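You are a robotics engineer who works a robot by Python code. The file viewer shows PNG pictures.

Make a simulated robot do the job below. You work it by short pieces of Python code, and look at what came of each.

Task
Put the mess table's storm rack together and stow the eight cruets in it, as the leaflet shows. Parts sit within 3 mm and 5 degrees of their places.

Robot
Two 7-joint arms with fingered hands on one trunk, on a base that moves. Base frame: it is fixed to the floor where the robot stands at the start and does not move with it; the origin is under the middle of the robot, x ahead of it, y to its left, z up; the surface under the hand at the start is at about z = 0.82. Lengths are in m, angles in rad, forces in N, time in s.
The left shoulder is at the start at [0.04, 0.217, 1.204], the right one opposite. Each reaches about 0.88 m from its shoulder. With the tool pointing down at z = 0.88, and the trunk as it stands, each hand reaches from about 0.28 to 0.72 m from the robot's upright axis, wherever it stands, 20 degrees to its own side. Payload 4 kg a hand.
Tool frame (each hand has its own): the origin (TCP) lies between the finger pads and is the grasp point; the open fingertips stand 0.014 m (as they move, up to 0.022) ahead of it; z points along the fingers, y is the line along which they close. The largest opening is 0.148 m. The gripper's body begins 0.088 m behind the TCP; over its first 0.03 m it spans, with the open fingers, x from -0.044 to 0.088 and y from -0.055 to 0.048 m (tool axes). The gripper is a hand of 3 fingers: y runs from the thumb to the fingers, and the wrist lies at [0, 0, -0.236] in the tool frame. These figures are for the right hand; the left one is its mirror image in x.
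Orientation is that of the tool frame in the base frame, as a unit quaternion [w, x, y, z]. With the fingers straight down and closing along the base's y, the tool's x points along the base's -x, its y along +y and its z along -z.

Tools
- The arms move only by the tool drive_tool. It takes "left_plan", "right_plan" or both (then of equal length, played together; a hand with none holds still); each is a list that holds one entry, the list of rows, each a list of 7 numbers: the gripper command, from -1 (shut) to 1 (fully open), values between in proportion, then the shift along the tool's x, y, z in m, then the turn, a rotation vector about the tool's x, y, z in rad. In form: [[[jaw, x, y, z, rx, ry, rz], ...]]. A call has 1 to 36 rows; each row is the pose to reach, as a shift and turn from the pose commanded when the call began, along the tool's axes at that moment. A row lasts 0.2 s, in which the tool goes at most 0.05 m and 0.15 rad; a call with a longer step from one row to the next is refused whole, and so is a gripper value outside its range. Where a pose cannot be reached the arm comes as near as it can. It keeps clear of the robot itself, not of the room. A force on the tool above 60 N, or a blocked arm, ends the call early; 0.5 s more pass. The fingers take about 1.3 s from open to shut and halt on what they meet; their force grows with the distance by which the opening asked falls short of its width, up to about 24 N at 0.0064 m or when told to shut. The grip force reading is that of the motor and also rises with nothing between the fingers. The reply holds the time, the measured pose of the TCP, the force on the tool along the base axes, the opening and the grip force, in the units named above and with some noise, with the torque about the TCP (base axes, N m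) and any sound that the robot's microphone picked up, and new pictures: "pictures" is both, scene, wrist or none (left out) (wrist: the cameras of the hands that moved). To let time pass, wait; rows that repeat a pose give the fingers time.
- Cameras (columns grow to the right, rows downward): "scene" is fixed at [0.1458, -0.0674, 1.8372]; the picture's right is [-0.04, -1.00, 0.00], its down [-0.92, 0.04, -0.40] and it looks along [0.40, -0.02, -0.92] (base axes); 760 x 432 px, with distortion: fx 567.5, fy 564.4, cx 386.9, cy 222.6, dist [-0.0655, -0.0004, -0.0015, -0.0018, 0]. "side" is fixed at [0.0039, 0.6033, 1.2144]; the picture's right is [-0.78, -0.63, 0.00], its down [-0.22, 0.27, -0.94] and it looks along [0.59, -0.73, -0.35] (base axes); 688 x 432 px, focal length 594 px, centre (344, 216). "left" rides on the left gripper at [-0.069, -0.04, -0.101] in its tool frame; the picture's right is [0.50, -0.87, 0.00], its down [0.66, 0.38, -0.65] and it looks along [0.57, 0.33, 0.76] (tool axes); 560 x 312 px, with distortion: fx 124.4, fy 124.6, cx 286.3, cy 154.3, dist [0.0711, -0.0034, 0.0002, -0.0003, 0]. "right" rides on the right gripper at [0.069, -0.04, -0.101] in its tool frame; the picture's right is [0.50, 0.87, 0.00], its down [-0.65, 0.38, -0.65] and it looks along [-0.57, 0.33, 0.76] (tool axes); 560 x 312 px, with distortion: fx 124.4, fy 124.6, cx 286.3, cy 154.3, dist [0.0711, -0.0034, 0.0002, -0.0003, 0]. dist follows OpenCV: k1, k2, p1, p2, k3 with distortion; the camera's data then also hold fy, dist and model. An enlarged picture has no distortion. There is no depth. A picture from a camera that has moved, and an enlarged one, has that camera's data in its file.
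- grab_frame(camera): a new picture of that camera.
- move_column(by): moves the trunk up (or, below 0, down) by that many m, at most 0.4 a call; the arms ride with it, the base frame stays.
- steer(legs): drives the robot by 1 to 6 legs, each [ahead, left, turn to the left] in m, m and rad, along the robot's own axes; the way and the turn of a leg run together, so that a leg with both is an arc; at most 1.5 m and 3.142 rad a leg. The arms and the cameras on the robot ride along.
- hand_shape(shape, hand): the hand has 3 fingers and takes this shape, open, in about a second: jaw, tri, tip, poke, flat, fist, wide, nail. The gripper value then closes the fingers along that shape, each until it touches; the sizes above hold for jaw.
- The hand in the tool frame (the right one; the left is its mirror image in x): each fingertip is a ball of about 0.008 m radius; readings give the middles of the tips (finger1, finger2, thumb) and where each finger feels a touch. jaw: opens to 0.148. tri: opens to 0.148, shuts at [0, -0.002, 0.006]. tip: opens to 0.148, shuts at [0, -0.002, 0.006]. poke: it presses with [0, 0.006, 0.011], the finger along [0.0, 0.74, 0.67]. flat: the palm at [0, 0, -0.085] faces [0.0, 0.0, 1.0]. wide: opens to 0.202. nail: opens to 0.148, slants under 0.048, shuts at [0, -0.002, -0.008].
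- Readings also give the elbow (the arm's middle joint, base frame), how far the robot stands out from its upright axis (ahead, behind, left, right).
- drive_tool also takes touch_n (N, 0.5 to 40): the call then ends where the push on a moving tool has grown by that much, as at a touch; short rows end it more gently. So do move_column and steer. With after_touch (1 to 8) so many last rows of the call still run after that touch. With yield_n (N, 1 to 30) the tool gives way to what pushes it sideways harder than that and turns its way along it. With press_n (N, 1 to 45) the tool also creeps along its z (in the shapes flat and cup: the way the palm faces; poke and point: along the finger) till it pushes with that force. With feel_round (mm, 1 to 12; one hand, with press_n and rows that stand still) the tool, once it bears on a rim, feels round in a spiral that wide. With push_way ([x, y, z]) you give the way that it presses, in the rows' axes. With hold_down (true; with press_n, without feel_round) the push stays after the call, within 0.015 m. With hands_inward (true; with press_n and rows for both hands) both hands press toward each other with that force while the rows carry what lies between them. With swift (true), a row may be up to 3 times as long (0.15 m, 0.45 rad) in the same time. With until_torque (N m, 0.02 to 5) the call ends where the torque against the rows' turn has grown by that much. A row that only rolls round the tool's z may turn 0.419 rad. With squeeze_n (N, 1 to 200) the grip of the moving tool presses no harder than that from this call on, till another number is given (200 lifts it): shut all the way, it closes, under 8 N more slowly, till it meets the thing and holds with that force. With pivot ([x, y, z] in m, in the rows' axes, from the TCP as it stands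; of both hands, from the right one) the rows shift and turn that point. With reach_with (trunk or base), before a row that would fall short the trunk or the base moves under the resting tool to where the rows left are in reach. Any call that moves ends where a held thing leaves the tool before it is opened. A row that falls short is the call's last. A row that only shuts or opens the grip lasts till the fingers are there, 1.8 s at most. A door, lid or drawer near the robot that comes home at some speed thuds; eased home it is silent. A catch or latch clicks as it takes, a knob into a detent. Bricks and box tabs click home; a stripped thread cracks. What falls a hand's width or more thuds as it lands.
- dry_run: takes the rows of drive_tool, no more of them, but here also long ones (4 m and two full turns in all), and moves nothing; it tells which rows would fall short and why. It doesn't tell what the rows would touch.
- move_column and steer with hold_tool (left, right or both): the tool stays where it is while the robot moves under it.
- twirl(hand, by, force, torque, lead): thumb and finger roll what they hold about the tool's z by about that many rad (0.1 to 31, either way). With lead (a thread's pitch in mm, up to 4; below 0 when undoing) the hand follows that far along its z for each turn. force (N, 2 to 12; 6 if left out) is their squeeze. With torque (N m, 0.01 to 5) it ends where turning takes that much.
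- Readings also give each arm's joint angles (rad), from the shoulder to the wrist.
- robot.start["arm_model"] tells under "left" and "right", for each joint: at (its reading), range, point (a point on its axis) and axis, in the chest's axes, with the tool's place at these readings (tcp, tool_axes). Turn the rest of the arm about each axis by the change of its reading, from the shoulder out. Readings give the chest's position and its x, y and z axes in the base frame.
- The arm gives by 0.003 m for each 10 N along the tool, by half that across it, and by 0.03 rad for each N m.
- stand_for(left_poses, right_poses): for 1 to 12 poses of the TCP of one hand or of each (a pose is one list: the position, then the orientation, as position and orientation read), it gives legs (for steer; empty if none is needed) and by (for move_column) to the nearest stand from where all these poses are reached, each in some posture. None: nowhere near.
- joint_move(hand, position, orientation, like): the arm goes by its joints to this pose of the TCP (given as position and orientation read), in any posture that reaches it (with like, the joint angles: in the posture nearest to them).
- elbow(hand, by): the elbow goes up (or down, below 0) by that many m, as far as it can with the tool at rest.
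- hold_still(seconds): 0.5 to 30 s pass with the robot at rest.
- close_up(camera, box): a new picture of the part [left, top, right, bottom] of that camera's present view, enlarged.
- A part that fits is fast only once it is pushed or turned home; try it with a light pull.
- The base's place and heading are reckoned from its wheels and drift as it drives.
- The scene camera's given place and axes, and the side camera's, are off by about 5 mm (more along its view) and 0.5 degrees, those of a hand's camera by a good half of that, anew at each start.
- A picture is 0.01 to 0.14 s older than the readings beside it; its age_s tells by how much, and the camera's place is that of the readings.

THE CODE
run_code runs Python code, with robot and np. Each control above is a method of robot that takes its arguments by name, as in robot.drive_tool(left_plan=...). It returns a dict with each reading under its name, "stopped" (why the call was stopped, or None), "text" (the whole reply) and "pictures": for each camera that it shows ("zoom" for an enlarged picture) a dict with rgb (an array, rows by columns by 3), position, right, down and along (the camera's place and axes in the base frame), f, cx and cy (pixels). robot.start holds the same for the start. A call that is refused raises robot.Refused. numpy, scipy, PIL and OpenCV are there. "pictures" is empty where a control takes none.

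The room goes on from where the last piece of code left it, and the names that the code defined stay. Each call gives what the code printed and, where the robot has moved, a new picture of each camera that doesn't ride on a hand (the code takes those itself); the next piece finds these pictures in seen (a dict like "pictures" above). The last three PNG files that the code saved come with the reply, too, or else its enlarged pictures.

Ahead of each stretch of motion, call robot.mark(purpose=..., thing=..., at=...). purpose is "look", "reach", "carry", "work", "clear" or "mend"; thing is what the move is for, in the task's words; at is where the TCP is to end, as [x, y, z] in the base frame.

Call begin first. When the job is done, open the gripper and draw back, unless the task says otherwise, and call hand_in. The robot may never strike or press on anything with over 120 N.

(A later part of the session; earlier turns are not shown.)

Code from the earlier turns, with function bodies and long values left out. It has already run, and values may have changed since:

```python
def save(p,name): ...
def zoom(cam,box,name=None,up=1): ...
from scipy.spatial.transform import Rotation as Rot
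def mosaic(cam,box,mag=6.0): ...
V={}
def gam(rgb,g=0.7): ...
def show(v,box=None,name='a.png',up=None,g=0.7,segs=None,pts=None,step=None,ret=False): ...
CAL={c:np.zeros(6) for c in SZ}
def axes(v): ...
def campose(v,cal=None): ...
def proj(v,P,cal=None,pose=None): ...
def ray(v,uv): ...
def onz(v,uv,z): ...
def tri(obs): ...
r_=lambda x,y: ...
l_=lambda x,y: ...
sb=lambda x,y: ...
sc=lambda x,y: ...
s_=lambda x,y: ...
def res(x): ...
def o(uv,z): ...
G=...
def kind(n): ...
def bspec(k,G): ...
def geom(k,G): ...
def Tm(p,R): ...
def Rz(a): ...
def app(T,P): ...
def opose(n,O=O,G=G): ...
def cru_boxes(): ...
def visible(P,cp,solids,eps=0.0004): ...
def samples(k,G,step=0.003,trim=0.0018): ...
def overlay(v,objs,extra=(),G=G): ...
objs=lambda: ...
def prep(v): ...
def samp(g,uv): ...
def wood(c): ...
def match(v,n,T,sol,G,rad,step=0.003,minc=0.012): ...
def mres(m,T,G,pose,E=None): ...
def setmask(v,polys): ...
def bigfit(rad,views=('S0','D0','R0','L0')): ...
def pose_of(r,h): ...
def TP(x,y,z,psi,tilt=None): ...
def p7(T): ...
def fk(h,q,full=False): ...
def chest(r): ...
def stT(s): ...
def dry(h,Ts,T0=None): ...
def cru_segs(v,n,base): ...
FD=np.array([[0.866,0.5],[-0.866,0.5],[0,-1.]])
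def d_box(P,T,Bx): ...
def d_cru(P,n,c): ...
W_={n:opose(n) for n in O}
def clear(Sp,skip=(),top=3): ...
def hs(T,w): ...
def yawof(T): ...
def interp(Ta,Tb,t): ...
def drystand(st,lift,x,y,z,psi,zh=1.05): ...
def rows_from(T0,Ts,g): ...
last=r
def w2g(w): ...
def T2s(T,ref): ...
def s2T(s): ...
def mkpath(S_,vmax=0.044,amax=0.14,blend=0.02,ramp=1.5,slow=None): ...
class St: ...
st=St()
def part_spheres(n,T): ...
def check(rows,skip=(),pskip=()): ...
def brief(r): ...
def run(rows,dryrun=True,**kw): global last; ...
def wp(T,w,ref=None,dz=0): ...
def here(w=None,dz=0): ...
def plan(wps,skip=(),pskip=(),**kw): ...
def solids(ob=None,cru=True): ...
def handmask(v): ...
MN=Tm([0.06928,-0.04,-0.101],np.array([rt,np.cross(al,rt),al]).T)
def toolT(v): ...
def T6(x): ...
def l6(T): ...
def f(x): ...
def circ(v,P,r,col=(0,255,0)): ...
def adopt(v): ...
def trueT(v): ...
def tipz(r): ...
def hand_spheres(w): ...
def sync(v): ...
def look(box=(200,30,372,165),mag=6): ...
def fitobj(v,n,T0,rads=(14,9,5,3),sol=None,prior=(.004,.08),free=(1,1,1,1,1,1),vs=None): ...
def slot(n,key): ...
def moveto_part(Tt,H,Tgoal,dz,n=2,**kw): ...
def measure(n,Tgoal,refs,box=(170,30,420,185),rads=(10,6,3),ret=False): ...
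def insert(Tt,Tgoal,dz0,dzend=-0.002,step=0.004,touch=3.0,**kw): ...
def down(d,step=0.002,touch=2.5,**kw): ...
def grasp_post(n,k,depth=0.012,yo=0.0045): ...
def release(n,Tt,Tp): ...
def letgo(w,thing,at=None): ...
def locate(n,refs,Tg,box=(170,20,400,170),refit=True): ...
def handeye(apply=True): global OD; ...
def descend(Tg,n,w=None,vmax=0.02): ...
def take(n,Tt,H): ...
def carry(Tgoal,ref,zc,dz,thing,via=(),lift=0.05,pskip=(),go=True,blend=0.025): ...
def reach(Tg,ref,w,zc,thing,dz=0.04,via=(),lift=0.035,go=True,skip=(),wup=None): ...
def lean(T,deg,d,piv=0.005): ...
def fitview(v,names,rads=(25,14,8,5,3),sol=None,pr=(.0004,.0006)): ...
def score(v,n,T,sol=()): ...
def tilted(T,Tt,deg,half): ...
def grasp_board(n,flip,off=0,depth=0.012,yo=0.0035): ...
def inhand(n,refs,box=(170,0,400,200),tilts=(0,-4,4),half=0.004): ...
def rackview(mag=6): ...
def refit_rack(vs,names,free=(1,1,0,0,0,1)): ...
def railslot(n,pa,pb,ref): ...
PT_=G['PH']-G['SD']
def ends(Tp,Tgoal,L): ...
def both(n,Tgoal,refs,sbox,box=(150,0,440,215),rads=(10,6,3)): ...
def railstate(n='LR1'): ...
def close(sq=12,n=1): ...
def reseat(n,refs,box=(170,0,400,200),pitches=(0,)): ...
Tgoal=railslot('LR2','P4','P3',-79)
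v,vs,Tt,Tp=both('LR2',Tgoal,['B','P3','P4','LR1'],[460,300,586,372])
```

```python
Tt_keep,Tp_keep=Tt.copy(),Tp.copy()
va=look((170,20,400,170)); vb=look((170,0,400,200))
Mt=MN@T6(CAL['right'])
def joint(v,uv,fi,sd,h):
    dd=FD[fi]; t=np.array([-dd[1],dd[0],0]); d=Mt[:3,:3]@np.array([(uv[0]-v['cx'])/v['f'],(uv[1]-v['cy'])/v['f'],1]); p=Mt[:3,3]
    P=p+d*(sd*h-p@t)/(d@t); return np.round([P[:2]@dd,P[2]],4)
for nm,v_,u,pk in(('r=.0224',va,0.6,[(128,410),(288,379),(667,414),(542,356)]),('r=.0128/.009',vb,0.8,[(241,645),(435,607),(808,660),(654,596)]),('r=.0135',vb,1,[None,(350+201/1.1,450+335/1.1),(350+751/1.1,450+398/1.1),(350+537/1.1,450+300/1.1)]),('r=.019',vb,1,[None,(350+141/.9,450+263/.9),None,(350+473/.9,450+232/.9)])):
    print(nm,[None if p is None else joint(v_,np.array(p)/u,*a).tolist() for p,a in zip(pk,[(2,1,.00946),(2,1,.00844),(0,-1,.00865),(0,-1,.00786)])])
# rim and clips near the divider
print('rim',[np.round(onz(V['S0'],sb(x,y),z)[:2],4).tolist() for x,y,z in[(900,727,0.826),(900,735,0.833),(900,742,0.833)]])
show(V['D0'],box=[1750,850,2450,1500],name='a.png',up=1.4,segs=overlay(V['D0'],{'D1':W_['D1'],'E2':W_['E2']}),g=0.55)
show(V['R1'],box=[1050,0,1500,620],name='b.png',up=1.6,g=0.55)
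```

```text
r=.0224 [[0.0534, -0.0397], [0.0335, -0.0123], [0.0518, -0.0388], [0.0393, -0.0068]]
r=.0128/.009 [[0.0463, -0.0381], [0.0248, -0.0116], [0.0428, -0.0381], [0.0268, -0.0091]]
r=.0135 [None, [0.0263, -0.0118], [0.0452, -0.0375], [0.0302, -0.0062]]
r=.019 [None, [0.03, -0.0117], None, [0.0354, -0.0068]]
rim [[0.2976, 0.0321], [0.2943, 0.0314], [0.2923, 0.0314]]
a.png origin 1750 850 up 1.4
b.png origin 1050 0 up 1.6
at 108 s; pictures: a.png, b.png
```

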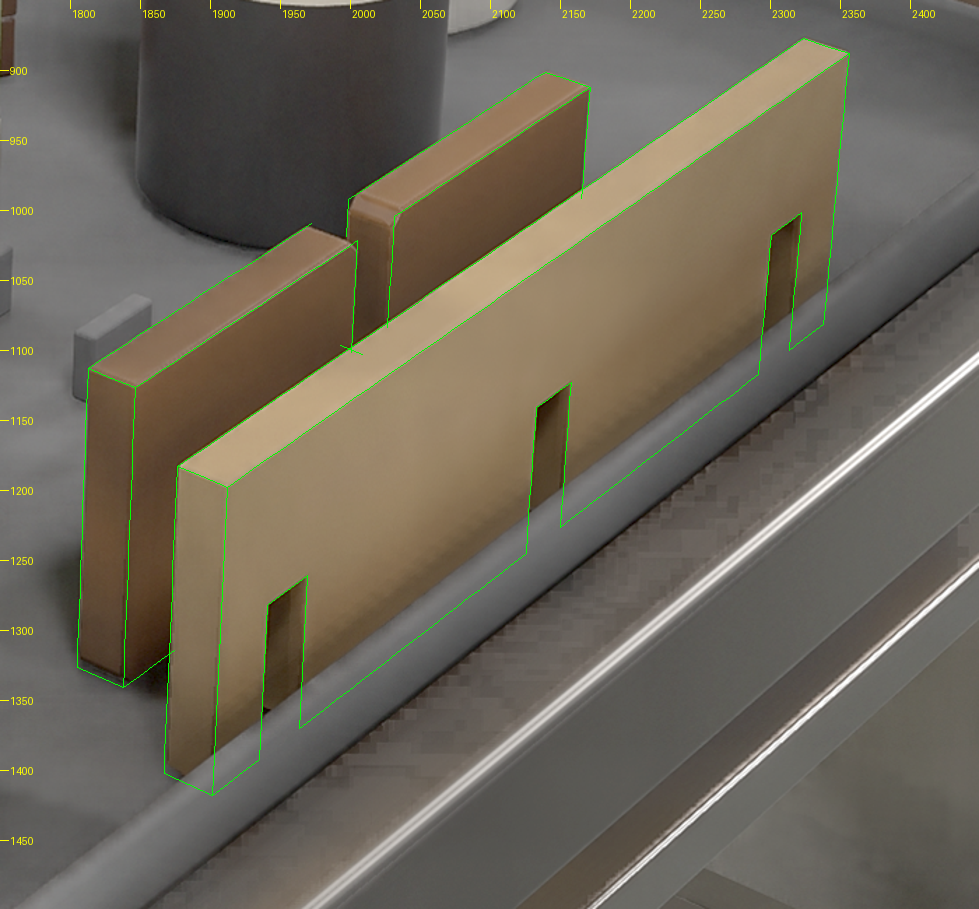

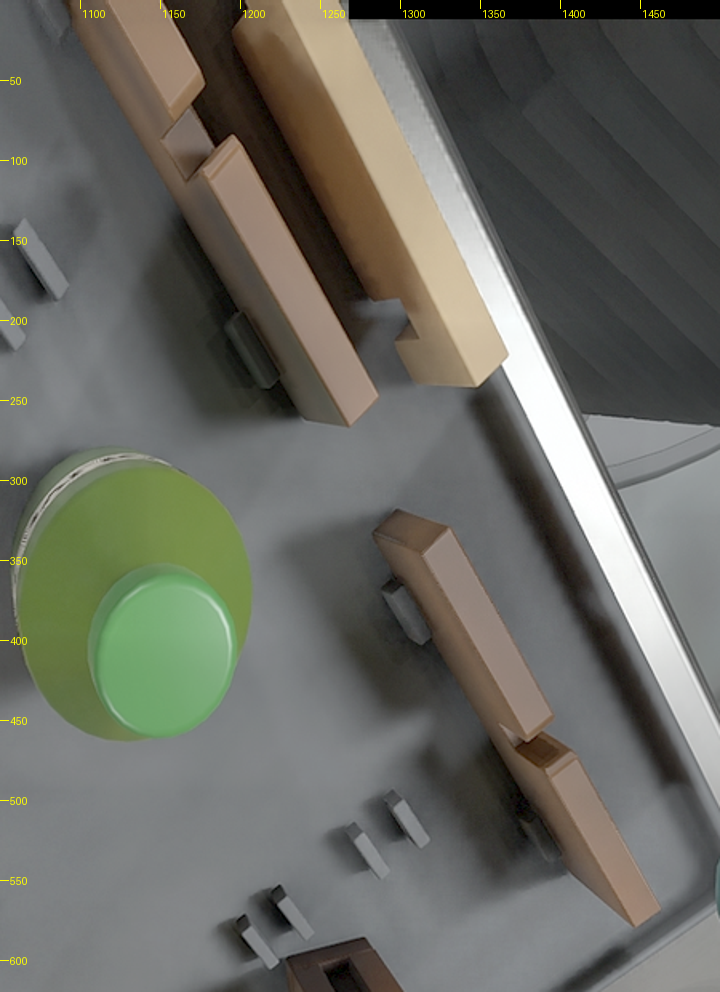

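```python
FJ={'f':[(0.008,.042,-.037,.0255,-.006),(0.0135,.0452,-.0375,.0302,-.0062),(0.0224,.0518,-.0388,.0393,-.0068),(0.0305,.056,-.0412,.0459,-.0086),(0.082,.0668,-.0466,.0783,-.0145)],
    't':[(0.008,.043,-.0375,.0205,-.0113),(0.0128,.0463,-.0381,.0248,-.0116),(0.0224,.0534,-.0397,.0335,-.0123),(0.0305,.0584,-.0417,.0402,-.0132),(0.082,.0665,-.0466,.0786,-.0148)]}
def hand_core(T,w):
    r=w/2+0.008; S_=[]
    for i,dd in enumerate(FD):
        tb=np.array(FJ['t' if i==2 else 'f']); rm,zm,rd,zd=[np.interp(r,tb[:,0],tb[:,k]) for k in range(1,5)]
        ch=[(r,.006,.008),(rd,zd,.008),(rm,zm,.009),(0.039,-0.088,.01)]
        for a,b in zip(ch[:-1],ch[1:]):
            for t in np.linspace(0,1,10):
                q=np.array(a)*(1-t)+np.array(b)*t; S_.append([dd[0]*q[0],dd[1]*q[0],q[1],q[2]])
    S_=np.array(S_); return np.c_[app(T,S_[:,:3]),S_[:,3]]
def gapgrasp(fl,off,tilt,depth,w,push):
    """gap-side tip(s) 8 mm from the rail's near face, the rail's top being tipped away by push"""
    T=W_['E2']; nx=-T[:3,1]; r=w/2+.008
    Tq=TP(0,0,0,yawof(T)+180*fl,np.radians(tilt)*np.cross([0,0,1.],nx))
    tip=np.array([0,-r,.006]) if fl else np.array([0,r/2,.006])
    Tq[:3,3]=app(T,[off,0.012-push,G['H']-depth])-Tq[:3,:3]@tip; return Tq
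for fl in(0,1):
  for tilt in(0,10,20,28):
    best=[]
    for off in(-0.034,-0.028,-0.022,-0.018,0.018,0.026):
        Tq=gapgrasp(fl,off,tilt,0.007,0.022,0.002); c=clear(hs(Tq,0.022),['E2','D1','E1'],2); Sp=hand_core(Tq,0.022)
        dD=(d_box(Sp[:,:3],W_['D1'],geom('div',G)[1])-Sp[:,3]).min(); best.append((c[0][1],off,c,round(dD*1000,1)))
    print(fl,tilt,*[b[1:] for b in sorted(best)[::-1][:2]])
Wsave=dict(W_); W_['LR2']=Tp_keep
for key,pa,pb in(('left','P2','P4'),('right','P1','P3')):
    for off in(0.018,0.022,0.028):
        W_['E1']=railslot('E1',pa,pb,11)
        print(key,off,[clear(hs(grasp_board('E1',fl,off,0.012,0.005),0.022),['E1'],1)+clear(hand_core(grasp_board('E1',fl,off,0.012,0.005),0.022),['E1'],1) for fl in(0,1)])
W_.clear(); W_.update(Wsave)
```

```text
0 0 (-0.018, [('green', 27.1), ('black', 28.3)], np.float64(-3.5)) (-0.022, [('black', 24.4), ('green', 29.7)], np.float64(-3.5))
0 10 (-0.022, [('green', 17.2), ('black', 22.1)], np.float64(-1.5)) (-0.028, [('black', 16.3), ('green', 22.4)], np.float64(-1.5))
0 20 (-0.028, [('black', 14.8), ('green', 16.7)], np.float64(0.2)) (-0.022, [('green', 10.9), ('black', 18.9)], np.float64(0.2))
0 28 (-0.028, [('black', 12.3), ('green', 12.9)], np.float64(1.4)) (-0.034, [('black', 8.8), ('white', 15.9)], np.float64(1.4))
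1 0 (-0.018, [('green', -1.5), ('black', 0.3)], np.float64(-3.1)) (-0.022, [('black', -1.6), ('green', 1.2)], np.float64(-3.1))
1 10 (-0.018, [('green', -6.4), ('black', -5.4)], np.float64(-1.2)) (-0.022, [('black', -7.8), ('green', -3.3)], np.float64(-1.2))
1 20 (-0.018, [('black', -11.2), ('green', -9.6)], np.float64(0.5)) (-0.022, [('black', -11.2), ('green', -6.1)], np.float64(0.5))
1 28 (-0.018, [('black', -11.4), ('green', -10.7)], np.float64(1.6)) (-0.022, [('black', -11.5), ('green', -7.4)], np.float64(1.6))
left 0.018 [[('P2', 2.0), ('P2', 3.6)], [('P2', 2.0), ('P2', 3.6)]]
left 0.022 [[('P2', -0.6), ('P2', 1.6)], [('P2', -0.6), ('P2', 1.6)]]
left 0.028 [[('P2', -3.7), ('P2', -1.4)], [('LR1', -4.3), ('LR1', -3.1)]]
right 0.018 [[('P1', 2.0), ('P1', 3.6)], [('P1', 2.0), ('P1', 3.5)]]
right 0.022 [[('P1', -0.7), ('P1', 1.6)], [('P1', -0.7), ('P1', 1.5)]]
right 0.028 [[('LR1', -4.3), ('LR1', -3.1)], [('P1', -3.8), ('P1', -1.4)]]
at 108 s; pictures: none, as the robot has not moved
```

```python
Tt,Tp=Tt_keep,Tp_keep
release('LR2',Tt,Tgoal@Tm([-0.001,0.0004,0],np.eye(3)))
letgo(0.026,'long rail')
Tg=grasp_board('E1',0,0.018,0.011,0.005); print(clear(hs(Tg,0.028),['E1']))
r=reach(Tg,88,0.028,1.0,'end rail',dz=0.034,via=[[0.40,-0.08,1.0,0,0,0,0]])
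print(r['right_joint angles'])
v,Tt=locate('E1',['D1','E2','D3','SP'],Tg)
show(v,segs=overlay(v,W_,cru_boxes()),name='a.png',up=0.6)
```

```text
t 109.6 pos [ 0.3581 -0.4167  0.884 ] psi 99.74 err mm [ 2.7 -3.8  0.7] F [0.3, 0.6, 0.5] M [0.0, 0.0, 0.02] w 0.0245 gf 0.2 | stop: None
    right_mean force: [-0.11, 0.14, 0.02] / right joints allow a turn about the tool's z of: [4.014, -2.443]
[('green', 18.0), ('D3', 46.4), ('D1', 48.3)]
21 rows; clearance hand/part [('LR2', 0.9), ('E1', 14.6), ('green', 23.2)] []
t 115.0 pos [0.3265 0.2126 0.9005] psi 89.03 err mm [-0.3 -4.   1.7] F [-0.6, -0.2, 0.3] M [0.03, -0.01, -0.04] w 0.0265 gf 0.1 | stop: None
    right joints allow a turn about the tool's z of: [1.92, -5.061]
[1.421, 0.309, -1.656, 2.169, -2.363, 1.873, 1.566]
view n 227 med 0.36 dv [ 1.   0.6 -0.5  0.1 -0.2 -0.4]
tool vs grasp mm [  1.4   2.8 -35.4] deg [-0.02  0.03 -0.3 ]
a.png origin 0 0 up 0.6
at 115 s; pictures: scene, side, a.png
```

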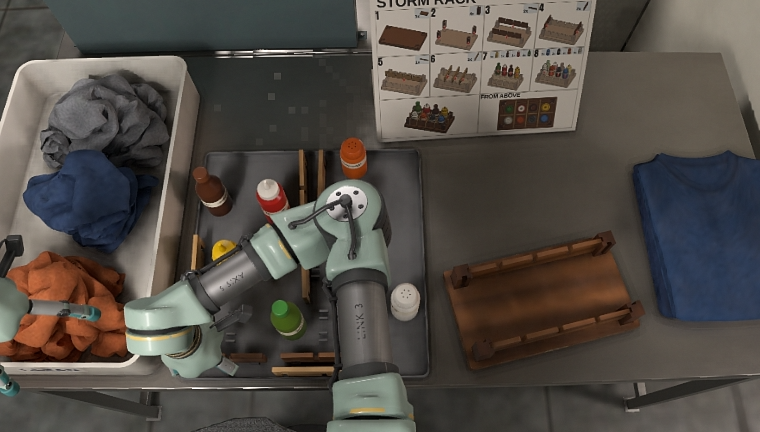

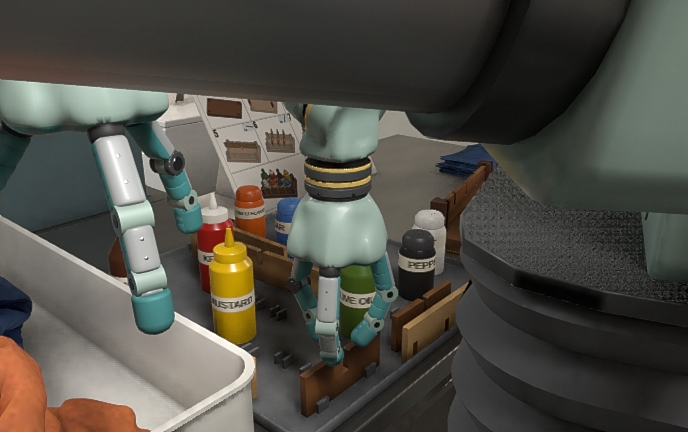

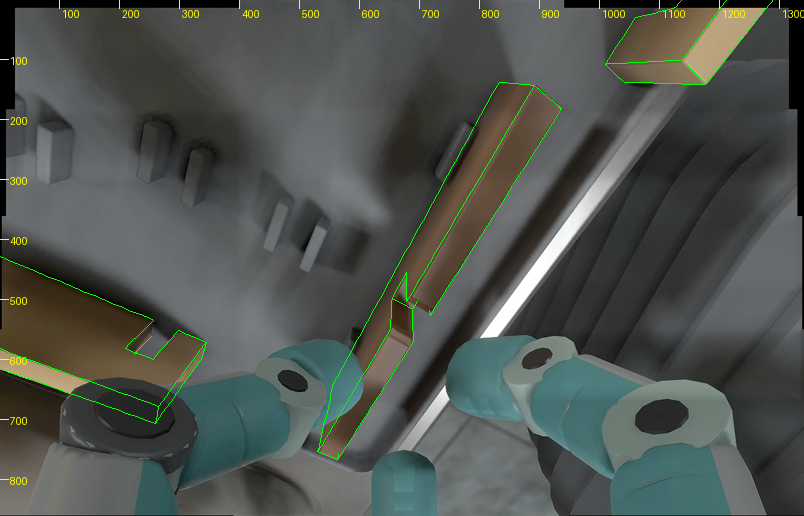

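```python
def rackstate(names,show_=None):
    vs=rackview(); handmask(vs); refit_rack(vs,['B']+names)
    for n in names:
        d=l6(np.linalg.inv(W_['B'])@W_[n]); print(n,np.round(d[:2]*1000,1),round(yawof(np.linalg.inv(W_['B'])@W_[n]),1),end=' | ')
    print()
    if show_: show(vs,segs=overlay(vs,W_,cru_boxes()),name=show_,up=1.0)
    return vs
import io,contextlib
def quiet(f,*a,**k):
    with contextlib.redirect_stdout(io.StringIO()): return f(*a,**k)
_rr=refit_rack
def refit_rack(vs,names,**k): return quiet(_rr,vs,names,**k)
vs=rackstate(['P1','P2','P3','P4','LR1','LR2'],'b.png')
r=descend(Tg,'E1'); r=close(14,2)
v,Tt,Tp,H_=inhand('E1',['D1','E2','D3'])
show(v,segs=overlay(v,{'E1':Tp}),name='a.png',up=0.7)
```

```text
P1 [  67.8 -136.1] 90.3 | P2 [ 67.8 135.4] 179.9 | P3 [ -67.3 -136.1] 0.2 | P4 [-67.8 136.3] -89.3 | LR1 [68.3 -0.1] 90.0 | LR2 [-67.    0.1] -89.9 | 
b.png origin 0 0 up 1.0
4 rows; clearance hand/part [('green', 18.0), ('D3', 46.4), ('D1', 48.3)] []
t 116.2 pos [0.3295 0.2131 0.8646] psi 88.38 err mm [ 2.7 -3.5 -0.2] F [0.0, -0.1, 0.1] M [-0.01, 0.04, 0.0] w 0.0265 gf 0.0 | stop: None
    right joints allow a turn about the tool's z of: [1.745, -5.061]
t 117.6 pos [0.3296 0.2131 0.8646] psi 88.38 err mm [ 2.8 -3.5 -0.2] F [0.8, 0.0, 0.1] M [-0.01, -0.02, 0.05] w 0.0097 gf 14.5 | stop: None
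    right_mean force: [0.1, -0.24, 0.17] / right_touch: [[0.0049, 0.0017, 0.0049], [-0.0043, 0.0018, 0.0034], [0.0008, -0.008, 0.0065]] / right joints allow a turn about the tool's z of: [1.745, -5.061]
[[0.0066, 0.0062, 0.0043], [-0.0062, 0.0066, 0.0041], [0.0004, -0.0123, 0.0052]]
view n 68 med 0.37 dv [ 1.  -0.1 -0.2  0.2 -0.3  0.6]
E1 n 143 med 0.36 d(mm,deg) [-0.53  0.37  0.91] [ 0.36 -1.16 -0.05] sd [0.  0.  0.1 1.6 2.5 1. ]
E1 n 139 med 0.38 d(mm,deg) [-0.48  2.5   0.48] [-3.62 -1.16  0.01] sd [0.  0.  0.1 1.7 2.1 0.9]
E1 n 125 med 0.50 d(mm,deg) [-0.55 -1.9   1.74] [ 3.99 -1.18 -0.1 ] sd [0.  0.1 0.2 1.8 3.  1. ]
[108, 107, 79]
origin in hand [ 0.0172 -0.0038  0.0402] moved mm [0.1 0.6 0.9] deg [ 0.36 -1.16 -0.05]
tips in part frame [[0.0114, 0.0103, 0.0356], [0.0242, 0.0107, 0.0355], [0.0175, -0.0082, 0.0347]]
a.png origin 0 0 up 0.7
at 118 s; pictures: scene, side, b.png, a.png
```

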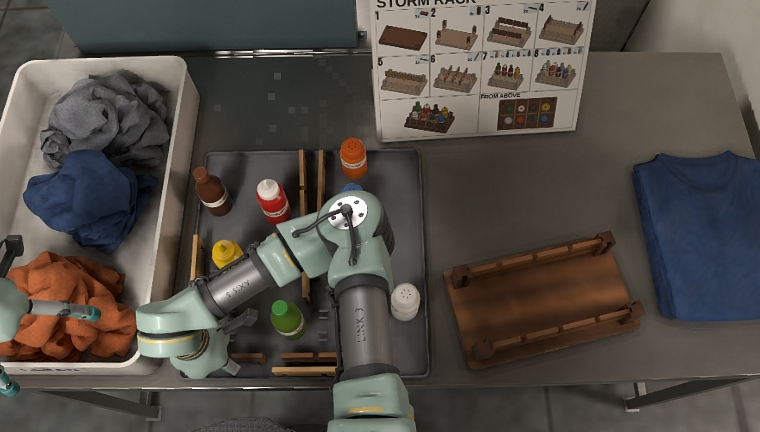

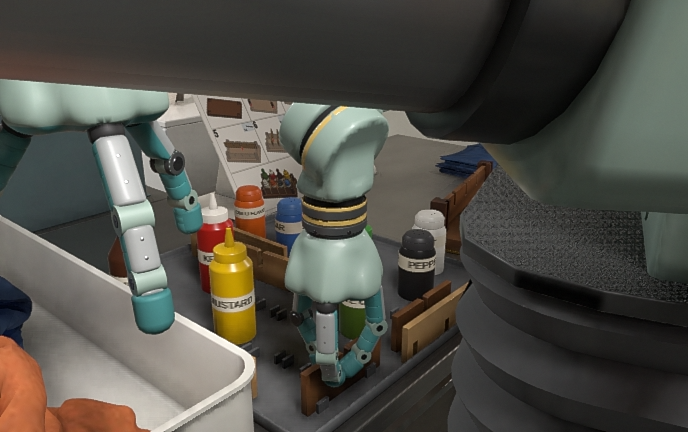

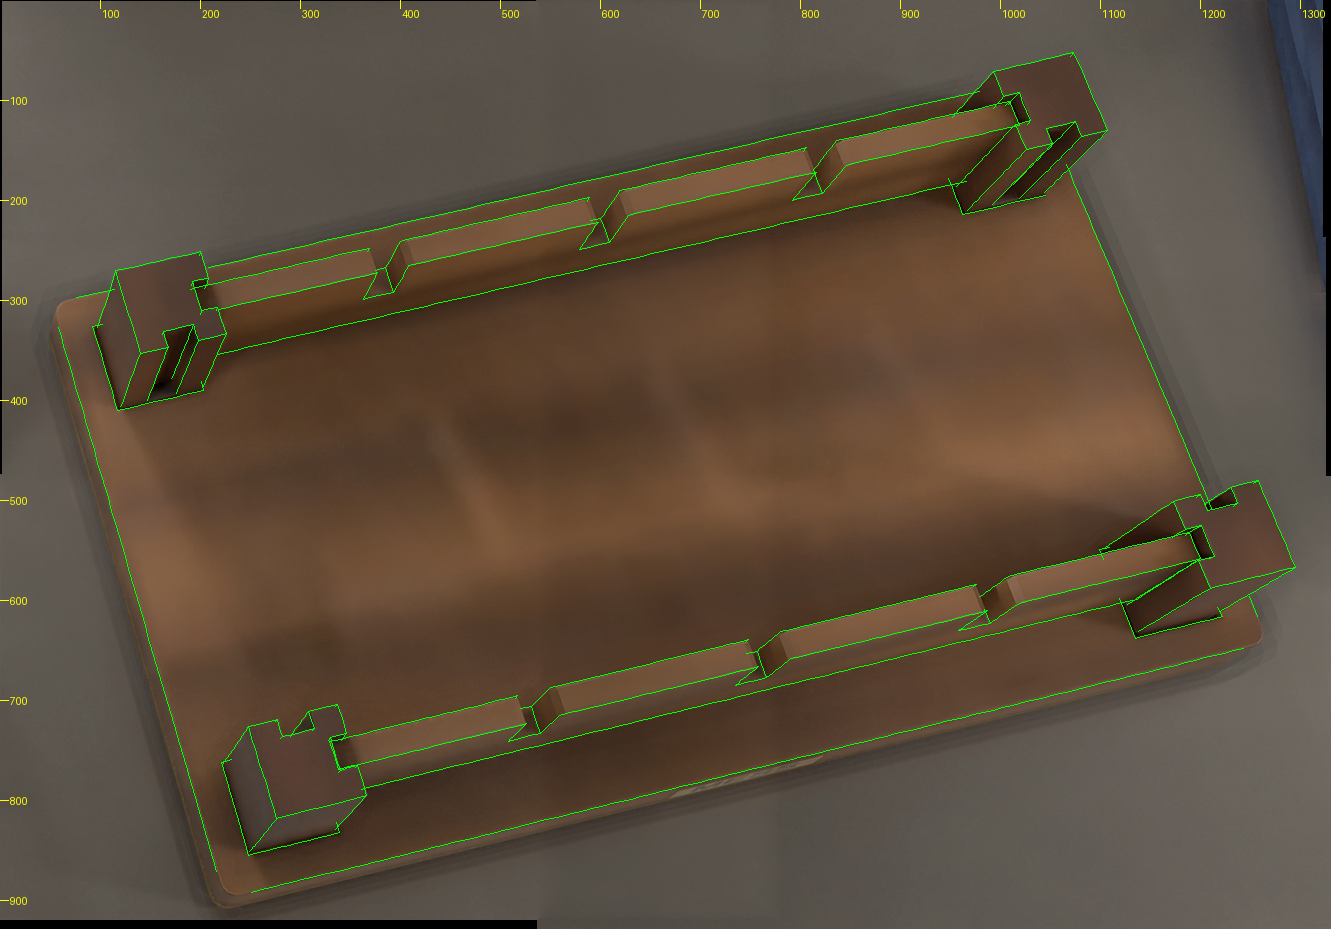

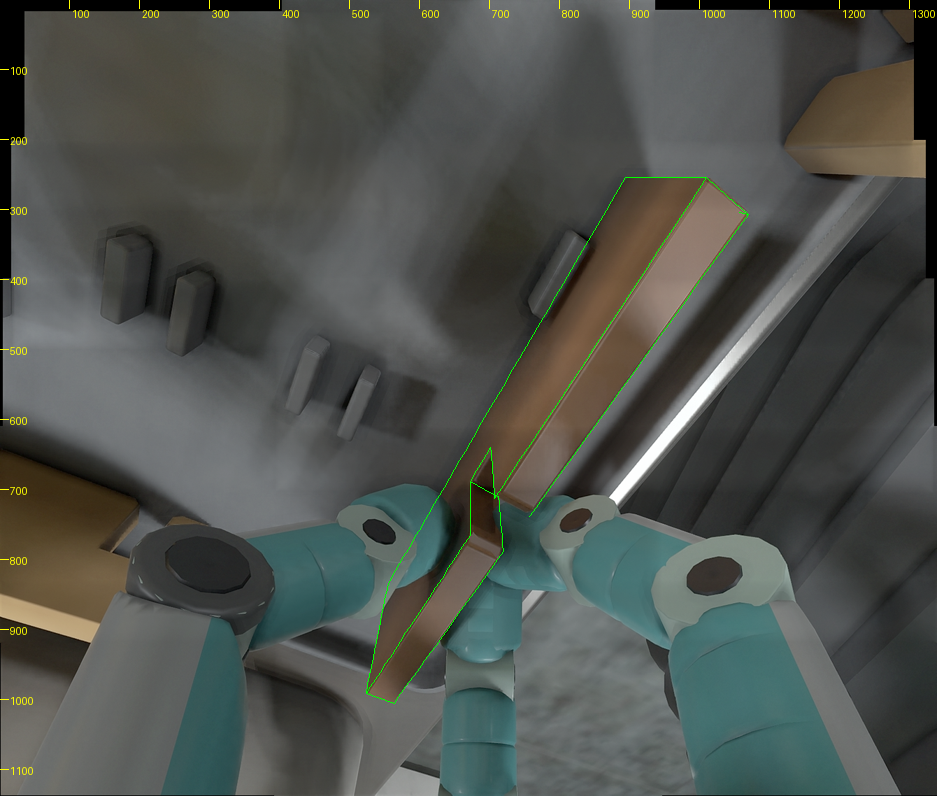

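```python
take('E1',Tt,H_); Tgoal=railslot('E1','P1','P3',11)
r=carry(Tgoal,11,1.025,PT_+0.012,'end rail',via=[[0.39,0.08,1.025,0,0,0,0],[0.41,-0.12,1.015,0,0,0,0]],lift=0.05)
print(r['right_joint angles'],r['right_fingertips'])
v,Tt,Tp=measure('E1',Tgoal,['B','P2','P1','P3','P4','LR1','LR2'],box=(150,0,440,215),rads=(20,12,6,3)); ends(Tp,Tgoal,G['LE'])
show(v,segs=overlay(v,{**W_,'E1':Tp}),name='a.png',up=0.8)
```

```text
23 rows; clearance hand/part [('green', 21.7), ('P1', 40.2), ('LR1', 50.6)] [('P3', 12.0), ('P1', 12.0), ('LR2', 19.4)]
t 123.5 pos [ 0.4623 -0.4847  0.9481] psi 10.67 err mm [ 2.5 -2.5 -2.2] F [1.3, 0.0, -0.2] M [0.0, 0.02, 0.02] w 0.0094 gf 13.6 | stop: None
    right_touch: [[0.0057, -0.0004, 0.005], [-0.0038, -0.0008, 0.0067], [0.0004, -0.0086, 0.0056]] / right joints allow a turn about the tool's z of: [2.269, -3.491]
[1.45, 1.62, -1.524, 1.18, -2.135, 1.847, 0.632] [[0.0067, 0.0034, 0.0039], [-0.0047, 0.0041, 0.0035], [0.0006, -0.0142, 0.0055]]
view n 437 med 0.44 dv [-1.   0.4 -1.  -0.1  0.9  0.8]
E1 n 138 med 0.25 d(mm,deg) [ 0.18 -1.59 -0.56] [ 1.98 -1.32  1.21] sd [0.  0.  0.1 1.4 2.2 0.7]
part vs goal mm [ 1.54  1.75 61.45] deg [ 2.23 -1.03  1.04]
   bottom ends vs goal mm [[1.52, 2.8, 62.53], [1.56, 0.7, 60.36]]
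a.png origin 0 0 up 0.8
at 123 s; pictures: scene, side, a.png
```

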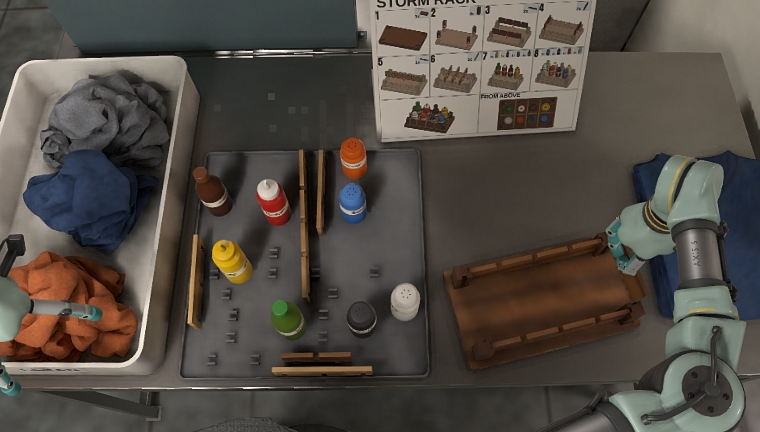

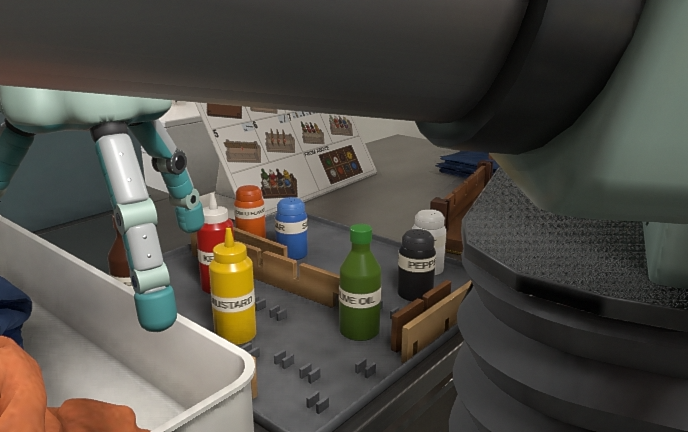

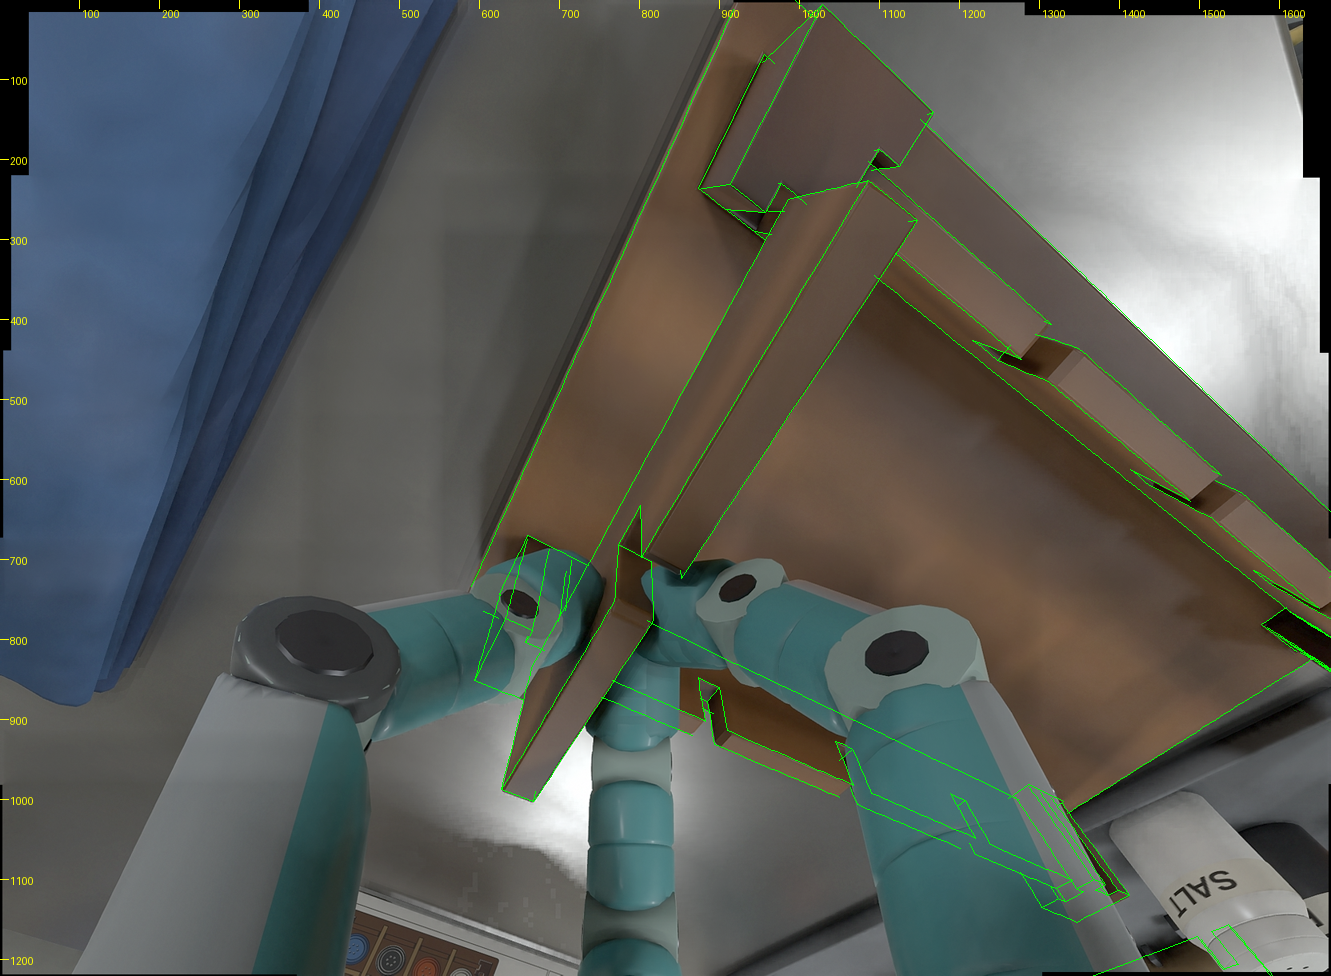

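```python
def pitched(Tgoal,L,pitch,dx,dz,end=-1):
    c=np.array([end*L/2,0,0]); R=Rot.from_euler('y',end*pitch,degrees=True).as_matrix()
    return Tgoal@Tm([dx,0,dz],np.eye(3))@Tm(c-R@c,R)
r=moveto_part(Tt,st.held[1],pitched(Tgoal,G['LE'],2.5,0.001,PT_+0.0025),0)
v,Tt,Tp=measure('E1',Tgoal,['B','P2','P3','P4','LR1','LR2'],box=(150,0,440,215)); ends(Tp,Tgoal,G['LE']); print(last['right_fingertips'])
show(v,box=[820,30,1250,420],name='b.png',up=1.8,g=0.55)
```

```text
t 124.2 pos [ 0.461  -0.4843  0.9447] psi 10.10 err mm [ 2.1 -3.5  0.6] F [-0.2, -0.7, -0.2] M [-0.03, -0.02, 0.04] w 0.0094 gf 14.5 | stop: None
    right_touch: [[0.0061, -0.0005, 0.005], [-0.0032, 0.0001, 0.0062], [0.0002, -0.0079, 0.0058]] / right joints allow a turn about the tool's z of: [2.269, -3.665]
view n 412 med 0.47 dv [-0.8 -0.6 -0.4 -0.3  0.7 -1.2]
E1 n 137 med 0.22 d(mm,deg) [-0.01 -0.   -0.05] [-0.   -0.03 -0.01] sd [0.  0.  0.1 1.4 2.2 0.7]
part vs goal mm [ 1.51  0.18 59.1 ] deg [ 0.33 -2.59  0.47]
   bottom ends vs goal mm [[1.45, 0.66, 61.77], [1.58, -0.29, 56.42]]
[[0.0067, 0.0034, 0.0039], [-0.0047, 0.0041, 0.0035], [0.0006, -0.0142, 0.0055]]
b.png origin 820 30 up 1.8
at 124 s; pictures: scene, side, b.png
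```

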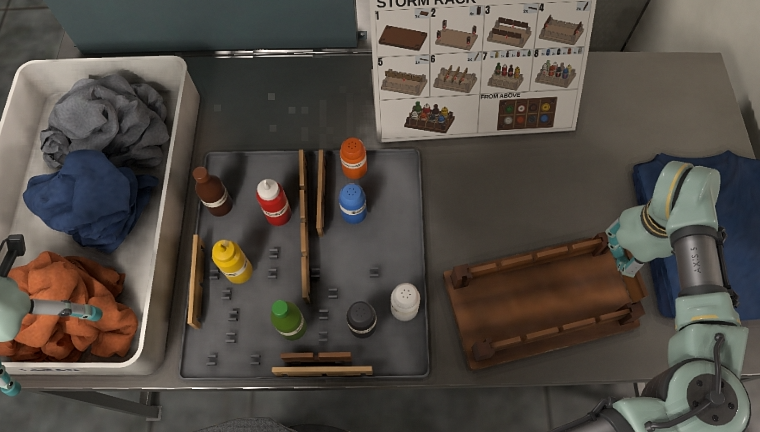

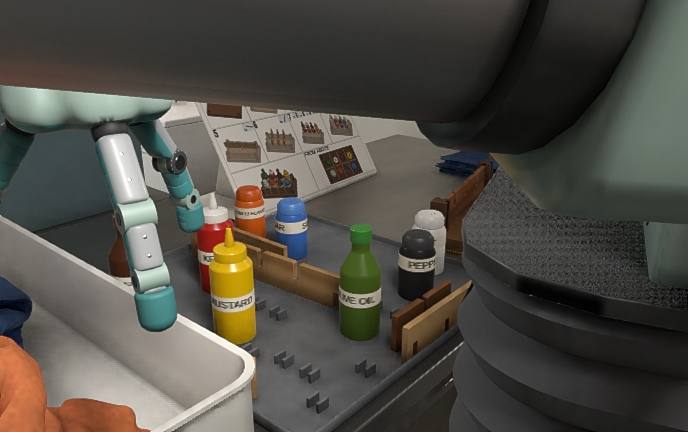

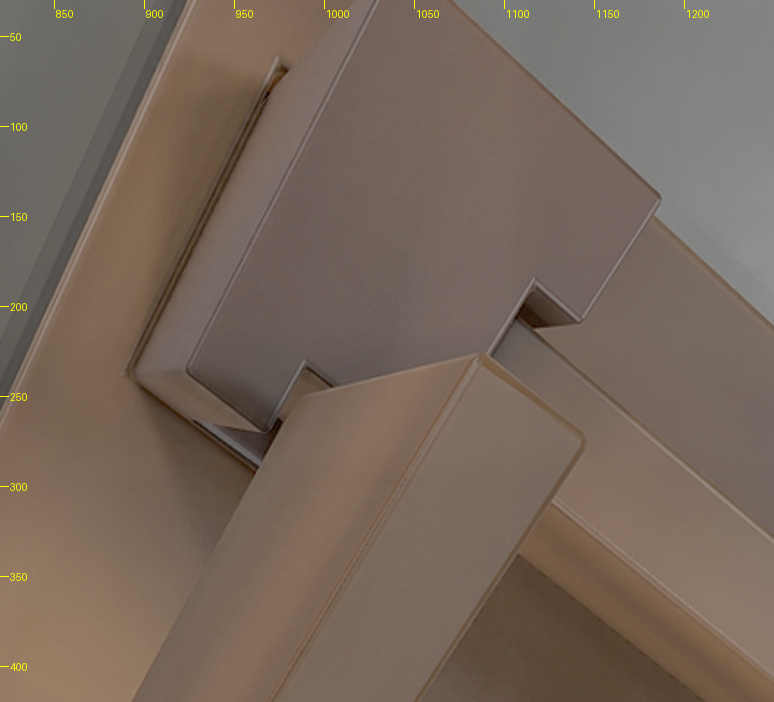

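```python
def partrows(Tt,Ts,**kw):
    st.cmd=T2s(Tt,st.cmd[3]); Hi=np.linalg.inv(st.held[1]); return run([wp(T@Hi,st.w) for T in Ts],**kw)
def hook(Tt,Tgoal,L,end=-1):
    s=-end
    seq=[(2.5,s*.001,.0025),(2.5,s*.001,-.0005),(2.5,s*.001,-.003),(2.5,-s*.0009,-.003),(2.5,-s*.0009,-.0035),(1.7,-s*.0009,-.004),(0.8,-s*.0009,-.005),(0,-s*.0009,-.006),(0,0,-.008)]
    return partrows(Tt,[pitched(Tgoal,L,p,dx,PT_+dz,end) for p,dx,dz in seq],touch_n=2.5)
r=hook(Tt,Tgoal,G['LE'])
v,Tt,Tp=measure('E1',Tgoal,['B','P2','P3','P4','LR1','LR2'],box=(150,0,440,215),rads=(16,10,6,3)); ends(Tp,Tgoal,G['LE'])
show(v,box=[500,30,1350,1050],name='b.png',up=0.9,g=0.55,segs=overlay(v,{**W_,'E1':Tp}))
```

```text
t 126.6 pos [ 0.4625 -0.4846  0.9298] psi 9.41 err mm [ 2.8 -4.  -0.5] F [0.2, -0.4, -1.6] M [-0.01, -0.01, -0.02] w 0.0094 gf 14.2 | stop: None
    right_touch: [[0.0064, -0.0005, 0.0048], [-0.0041, 0.0008, 0.0059], [0.0004, -0.0094, 0.0057]] / right joints allow a turn about the tool's z of: [2.269, -3.665]
view n 371 med 0.50 dv [-0.9 -0.2 -1.6  1.1  0.7  0.2]
E1 n 135 med 0.25 d(mm,deg) [ 0.02 -0.04  0.04] [0.04 0.06 0.1 ] sd [0.  0.  0.2 1.4 2.4 0.7]
part vs goal mm [ 1.53 -0.17 44.5 ] deg [-0.01 -0.1  -0.08]
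   bottom ends vs goal mm [[1.53, -0.25, 44.6], [1.53, -0.09, 44.4]]
b.png origin 500 30 up 0.9
at 127 s; pictures: scene, side, b.png
```

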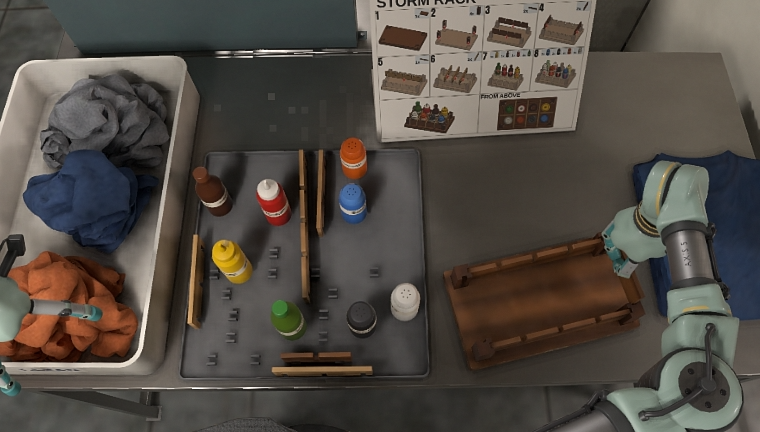

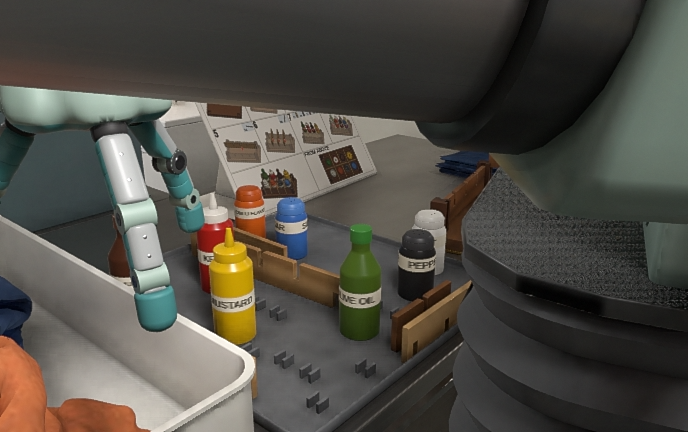

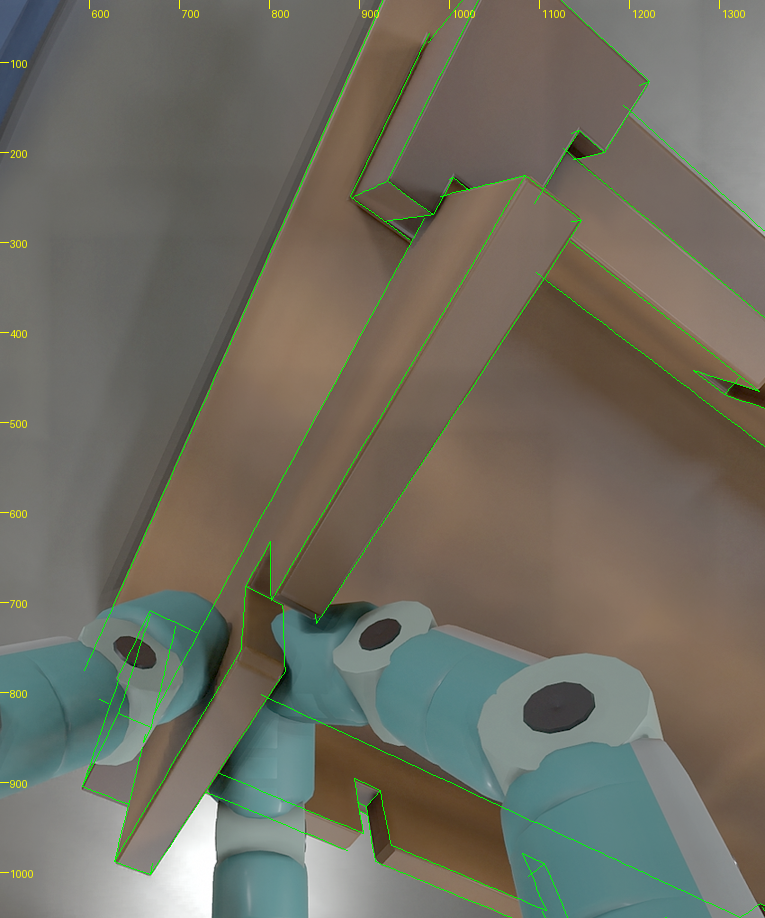

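```python
vs=mosaic('scene',[560,215,686,335]); vd=mosaic('side',[425,140,520,220])
show(vs,segs=overlay(vs,{**W_,'E1':Tp}),name='a.png',up=1.2,g=0.55); show(vd,name='b.png',up=1.2,g=0.55,segs=overlay(vd,{**W_,'E1':Tp}))
```

```text
a.png origin 0 0 up 1.2
b.png origin 0 0 up 1.2
at 127 s; pictures: a.png, b.png
```

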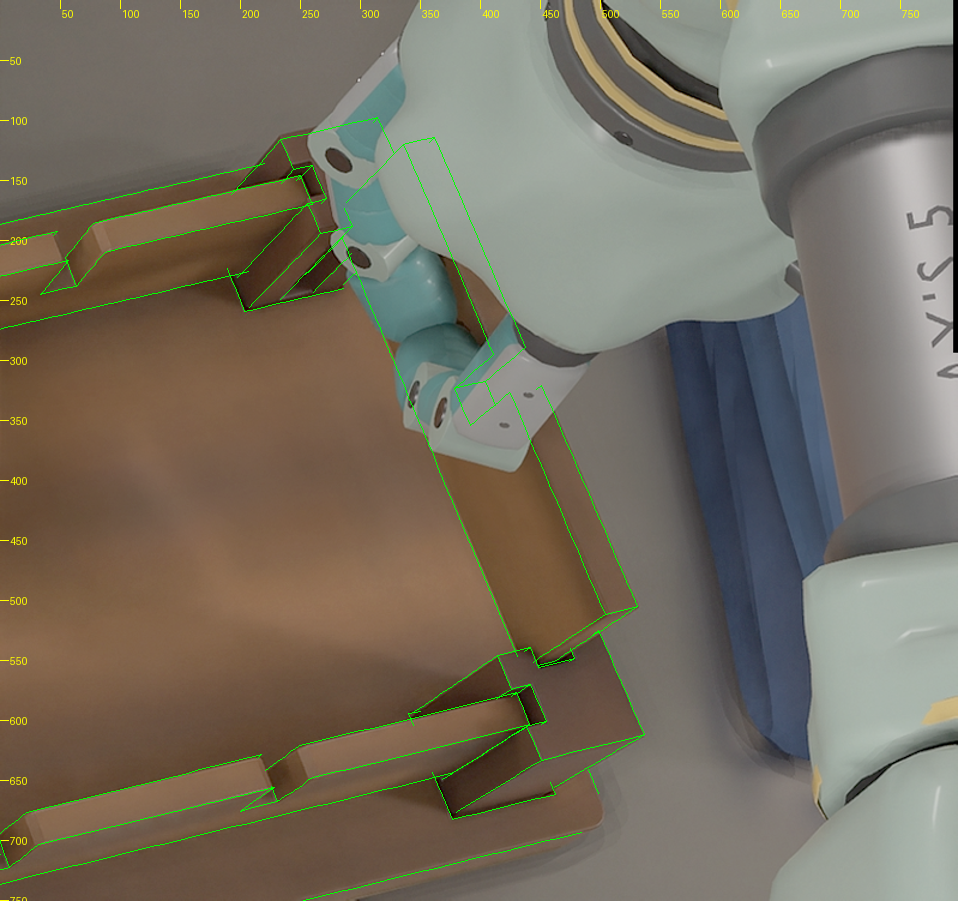

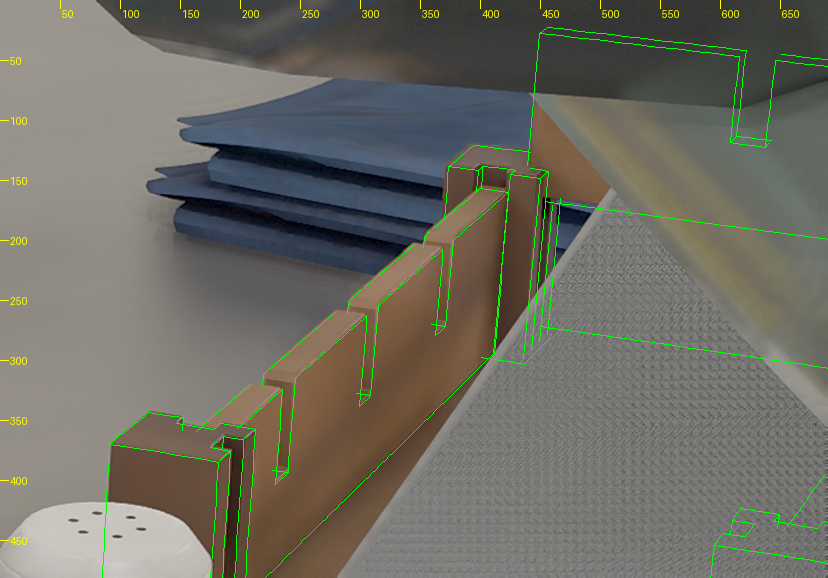

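```python
r=insert(Tt,Tgoal@Tm([-0.0002,0,0],np.eye(3)),0.040,dzend=-0.003,step=0.005,touch=3.0)
v,Tt,Tp=measure('E1',Tgoal,['B','P2','P3','P4','LR1','LR2'],box=(150,0,440,215),rads=(16,10,6,3)); ends(Tp,Tgoal,G['LE'])
show(v,box=[500,0,1650,1150],name='b.png',up=0.7,g=0.55,segs=overlay(v,{**W_,'E1':Tp}))
```

```text
STOPPED
t 129.4 pos [ 0.4606 -0.4855  0.8856] psi 9.41 err mm [0. 0. 0.] F [-0.2, 0.1, 1.0] M [0.02, 0.0, 0.03] w 0.0095 gf 14.3 | stop: stopped in row 10 (right hand): the force on the tool changed by as much as was asked; the commanded pose now lies on the row's line, as far along as the tool got
    right_touch: [[0.0063, -0.0001, 0.0052], [-0.0042, -0.001, 0.0062], [-0.0002, -0.0094, 0.0059]] / right joints allow a turn about the tool's z of: [2.094, -3.665] / stopped in row 10 (right hand): the force on the tool changed by as much as was asked; the commanded pose now lies on the row's line, as far along as the tool got
view n 241 med 0.47 dv [-0.5 -0.9 -2.8  0.2  0.9  1. ]
E1 n 95 med 0.30 d(mm,deg) [ 1.87  0.94 -4.27] [-0.94  0.82  0.41] sd [0.3 0.2 0.6 4.9 7.3 2.1]
part vs goal mm [ 1.6   0.46 -5.06] deg [-0.79  0.73  0.44]
   bottom ends vs goal mm [[1.6, 0.91, -5.82], [1.61, 0.01, -4.3]]
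b.png origin 500 0 up 0.7
at 129 s; pictures: scene, side, b.png
```

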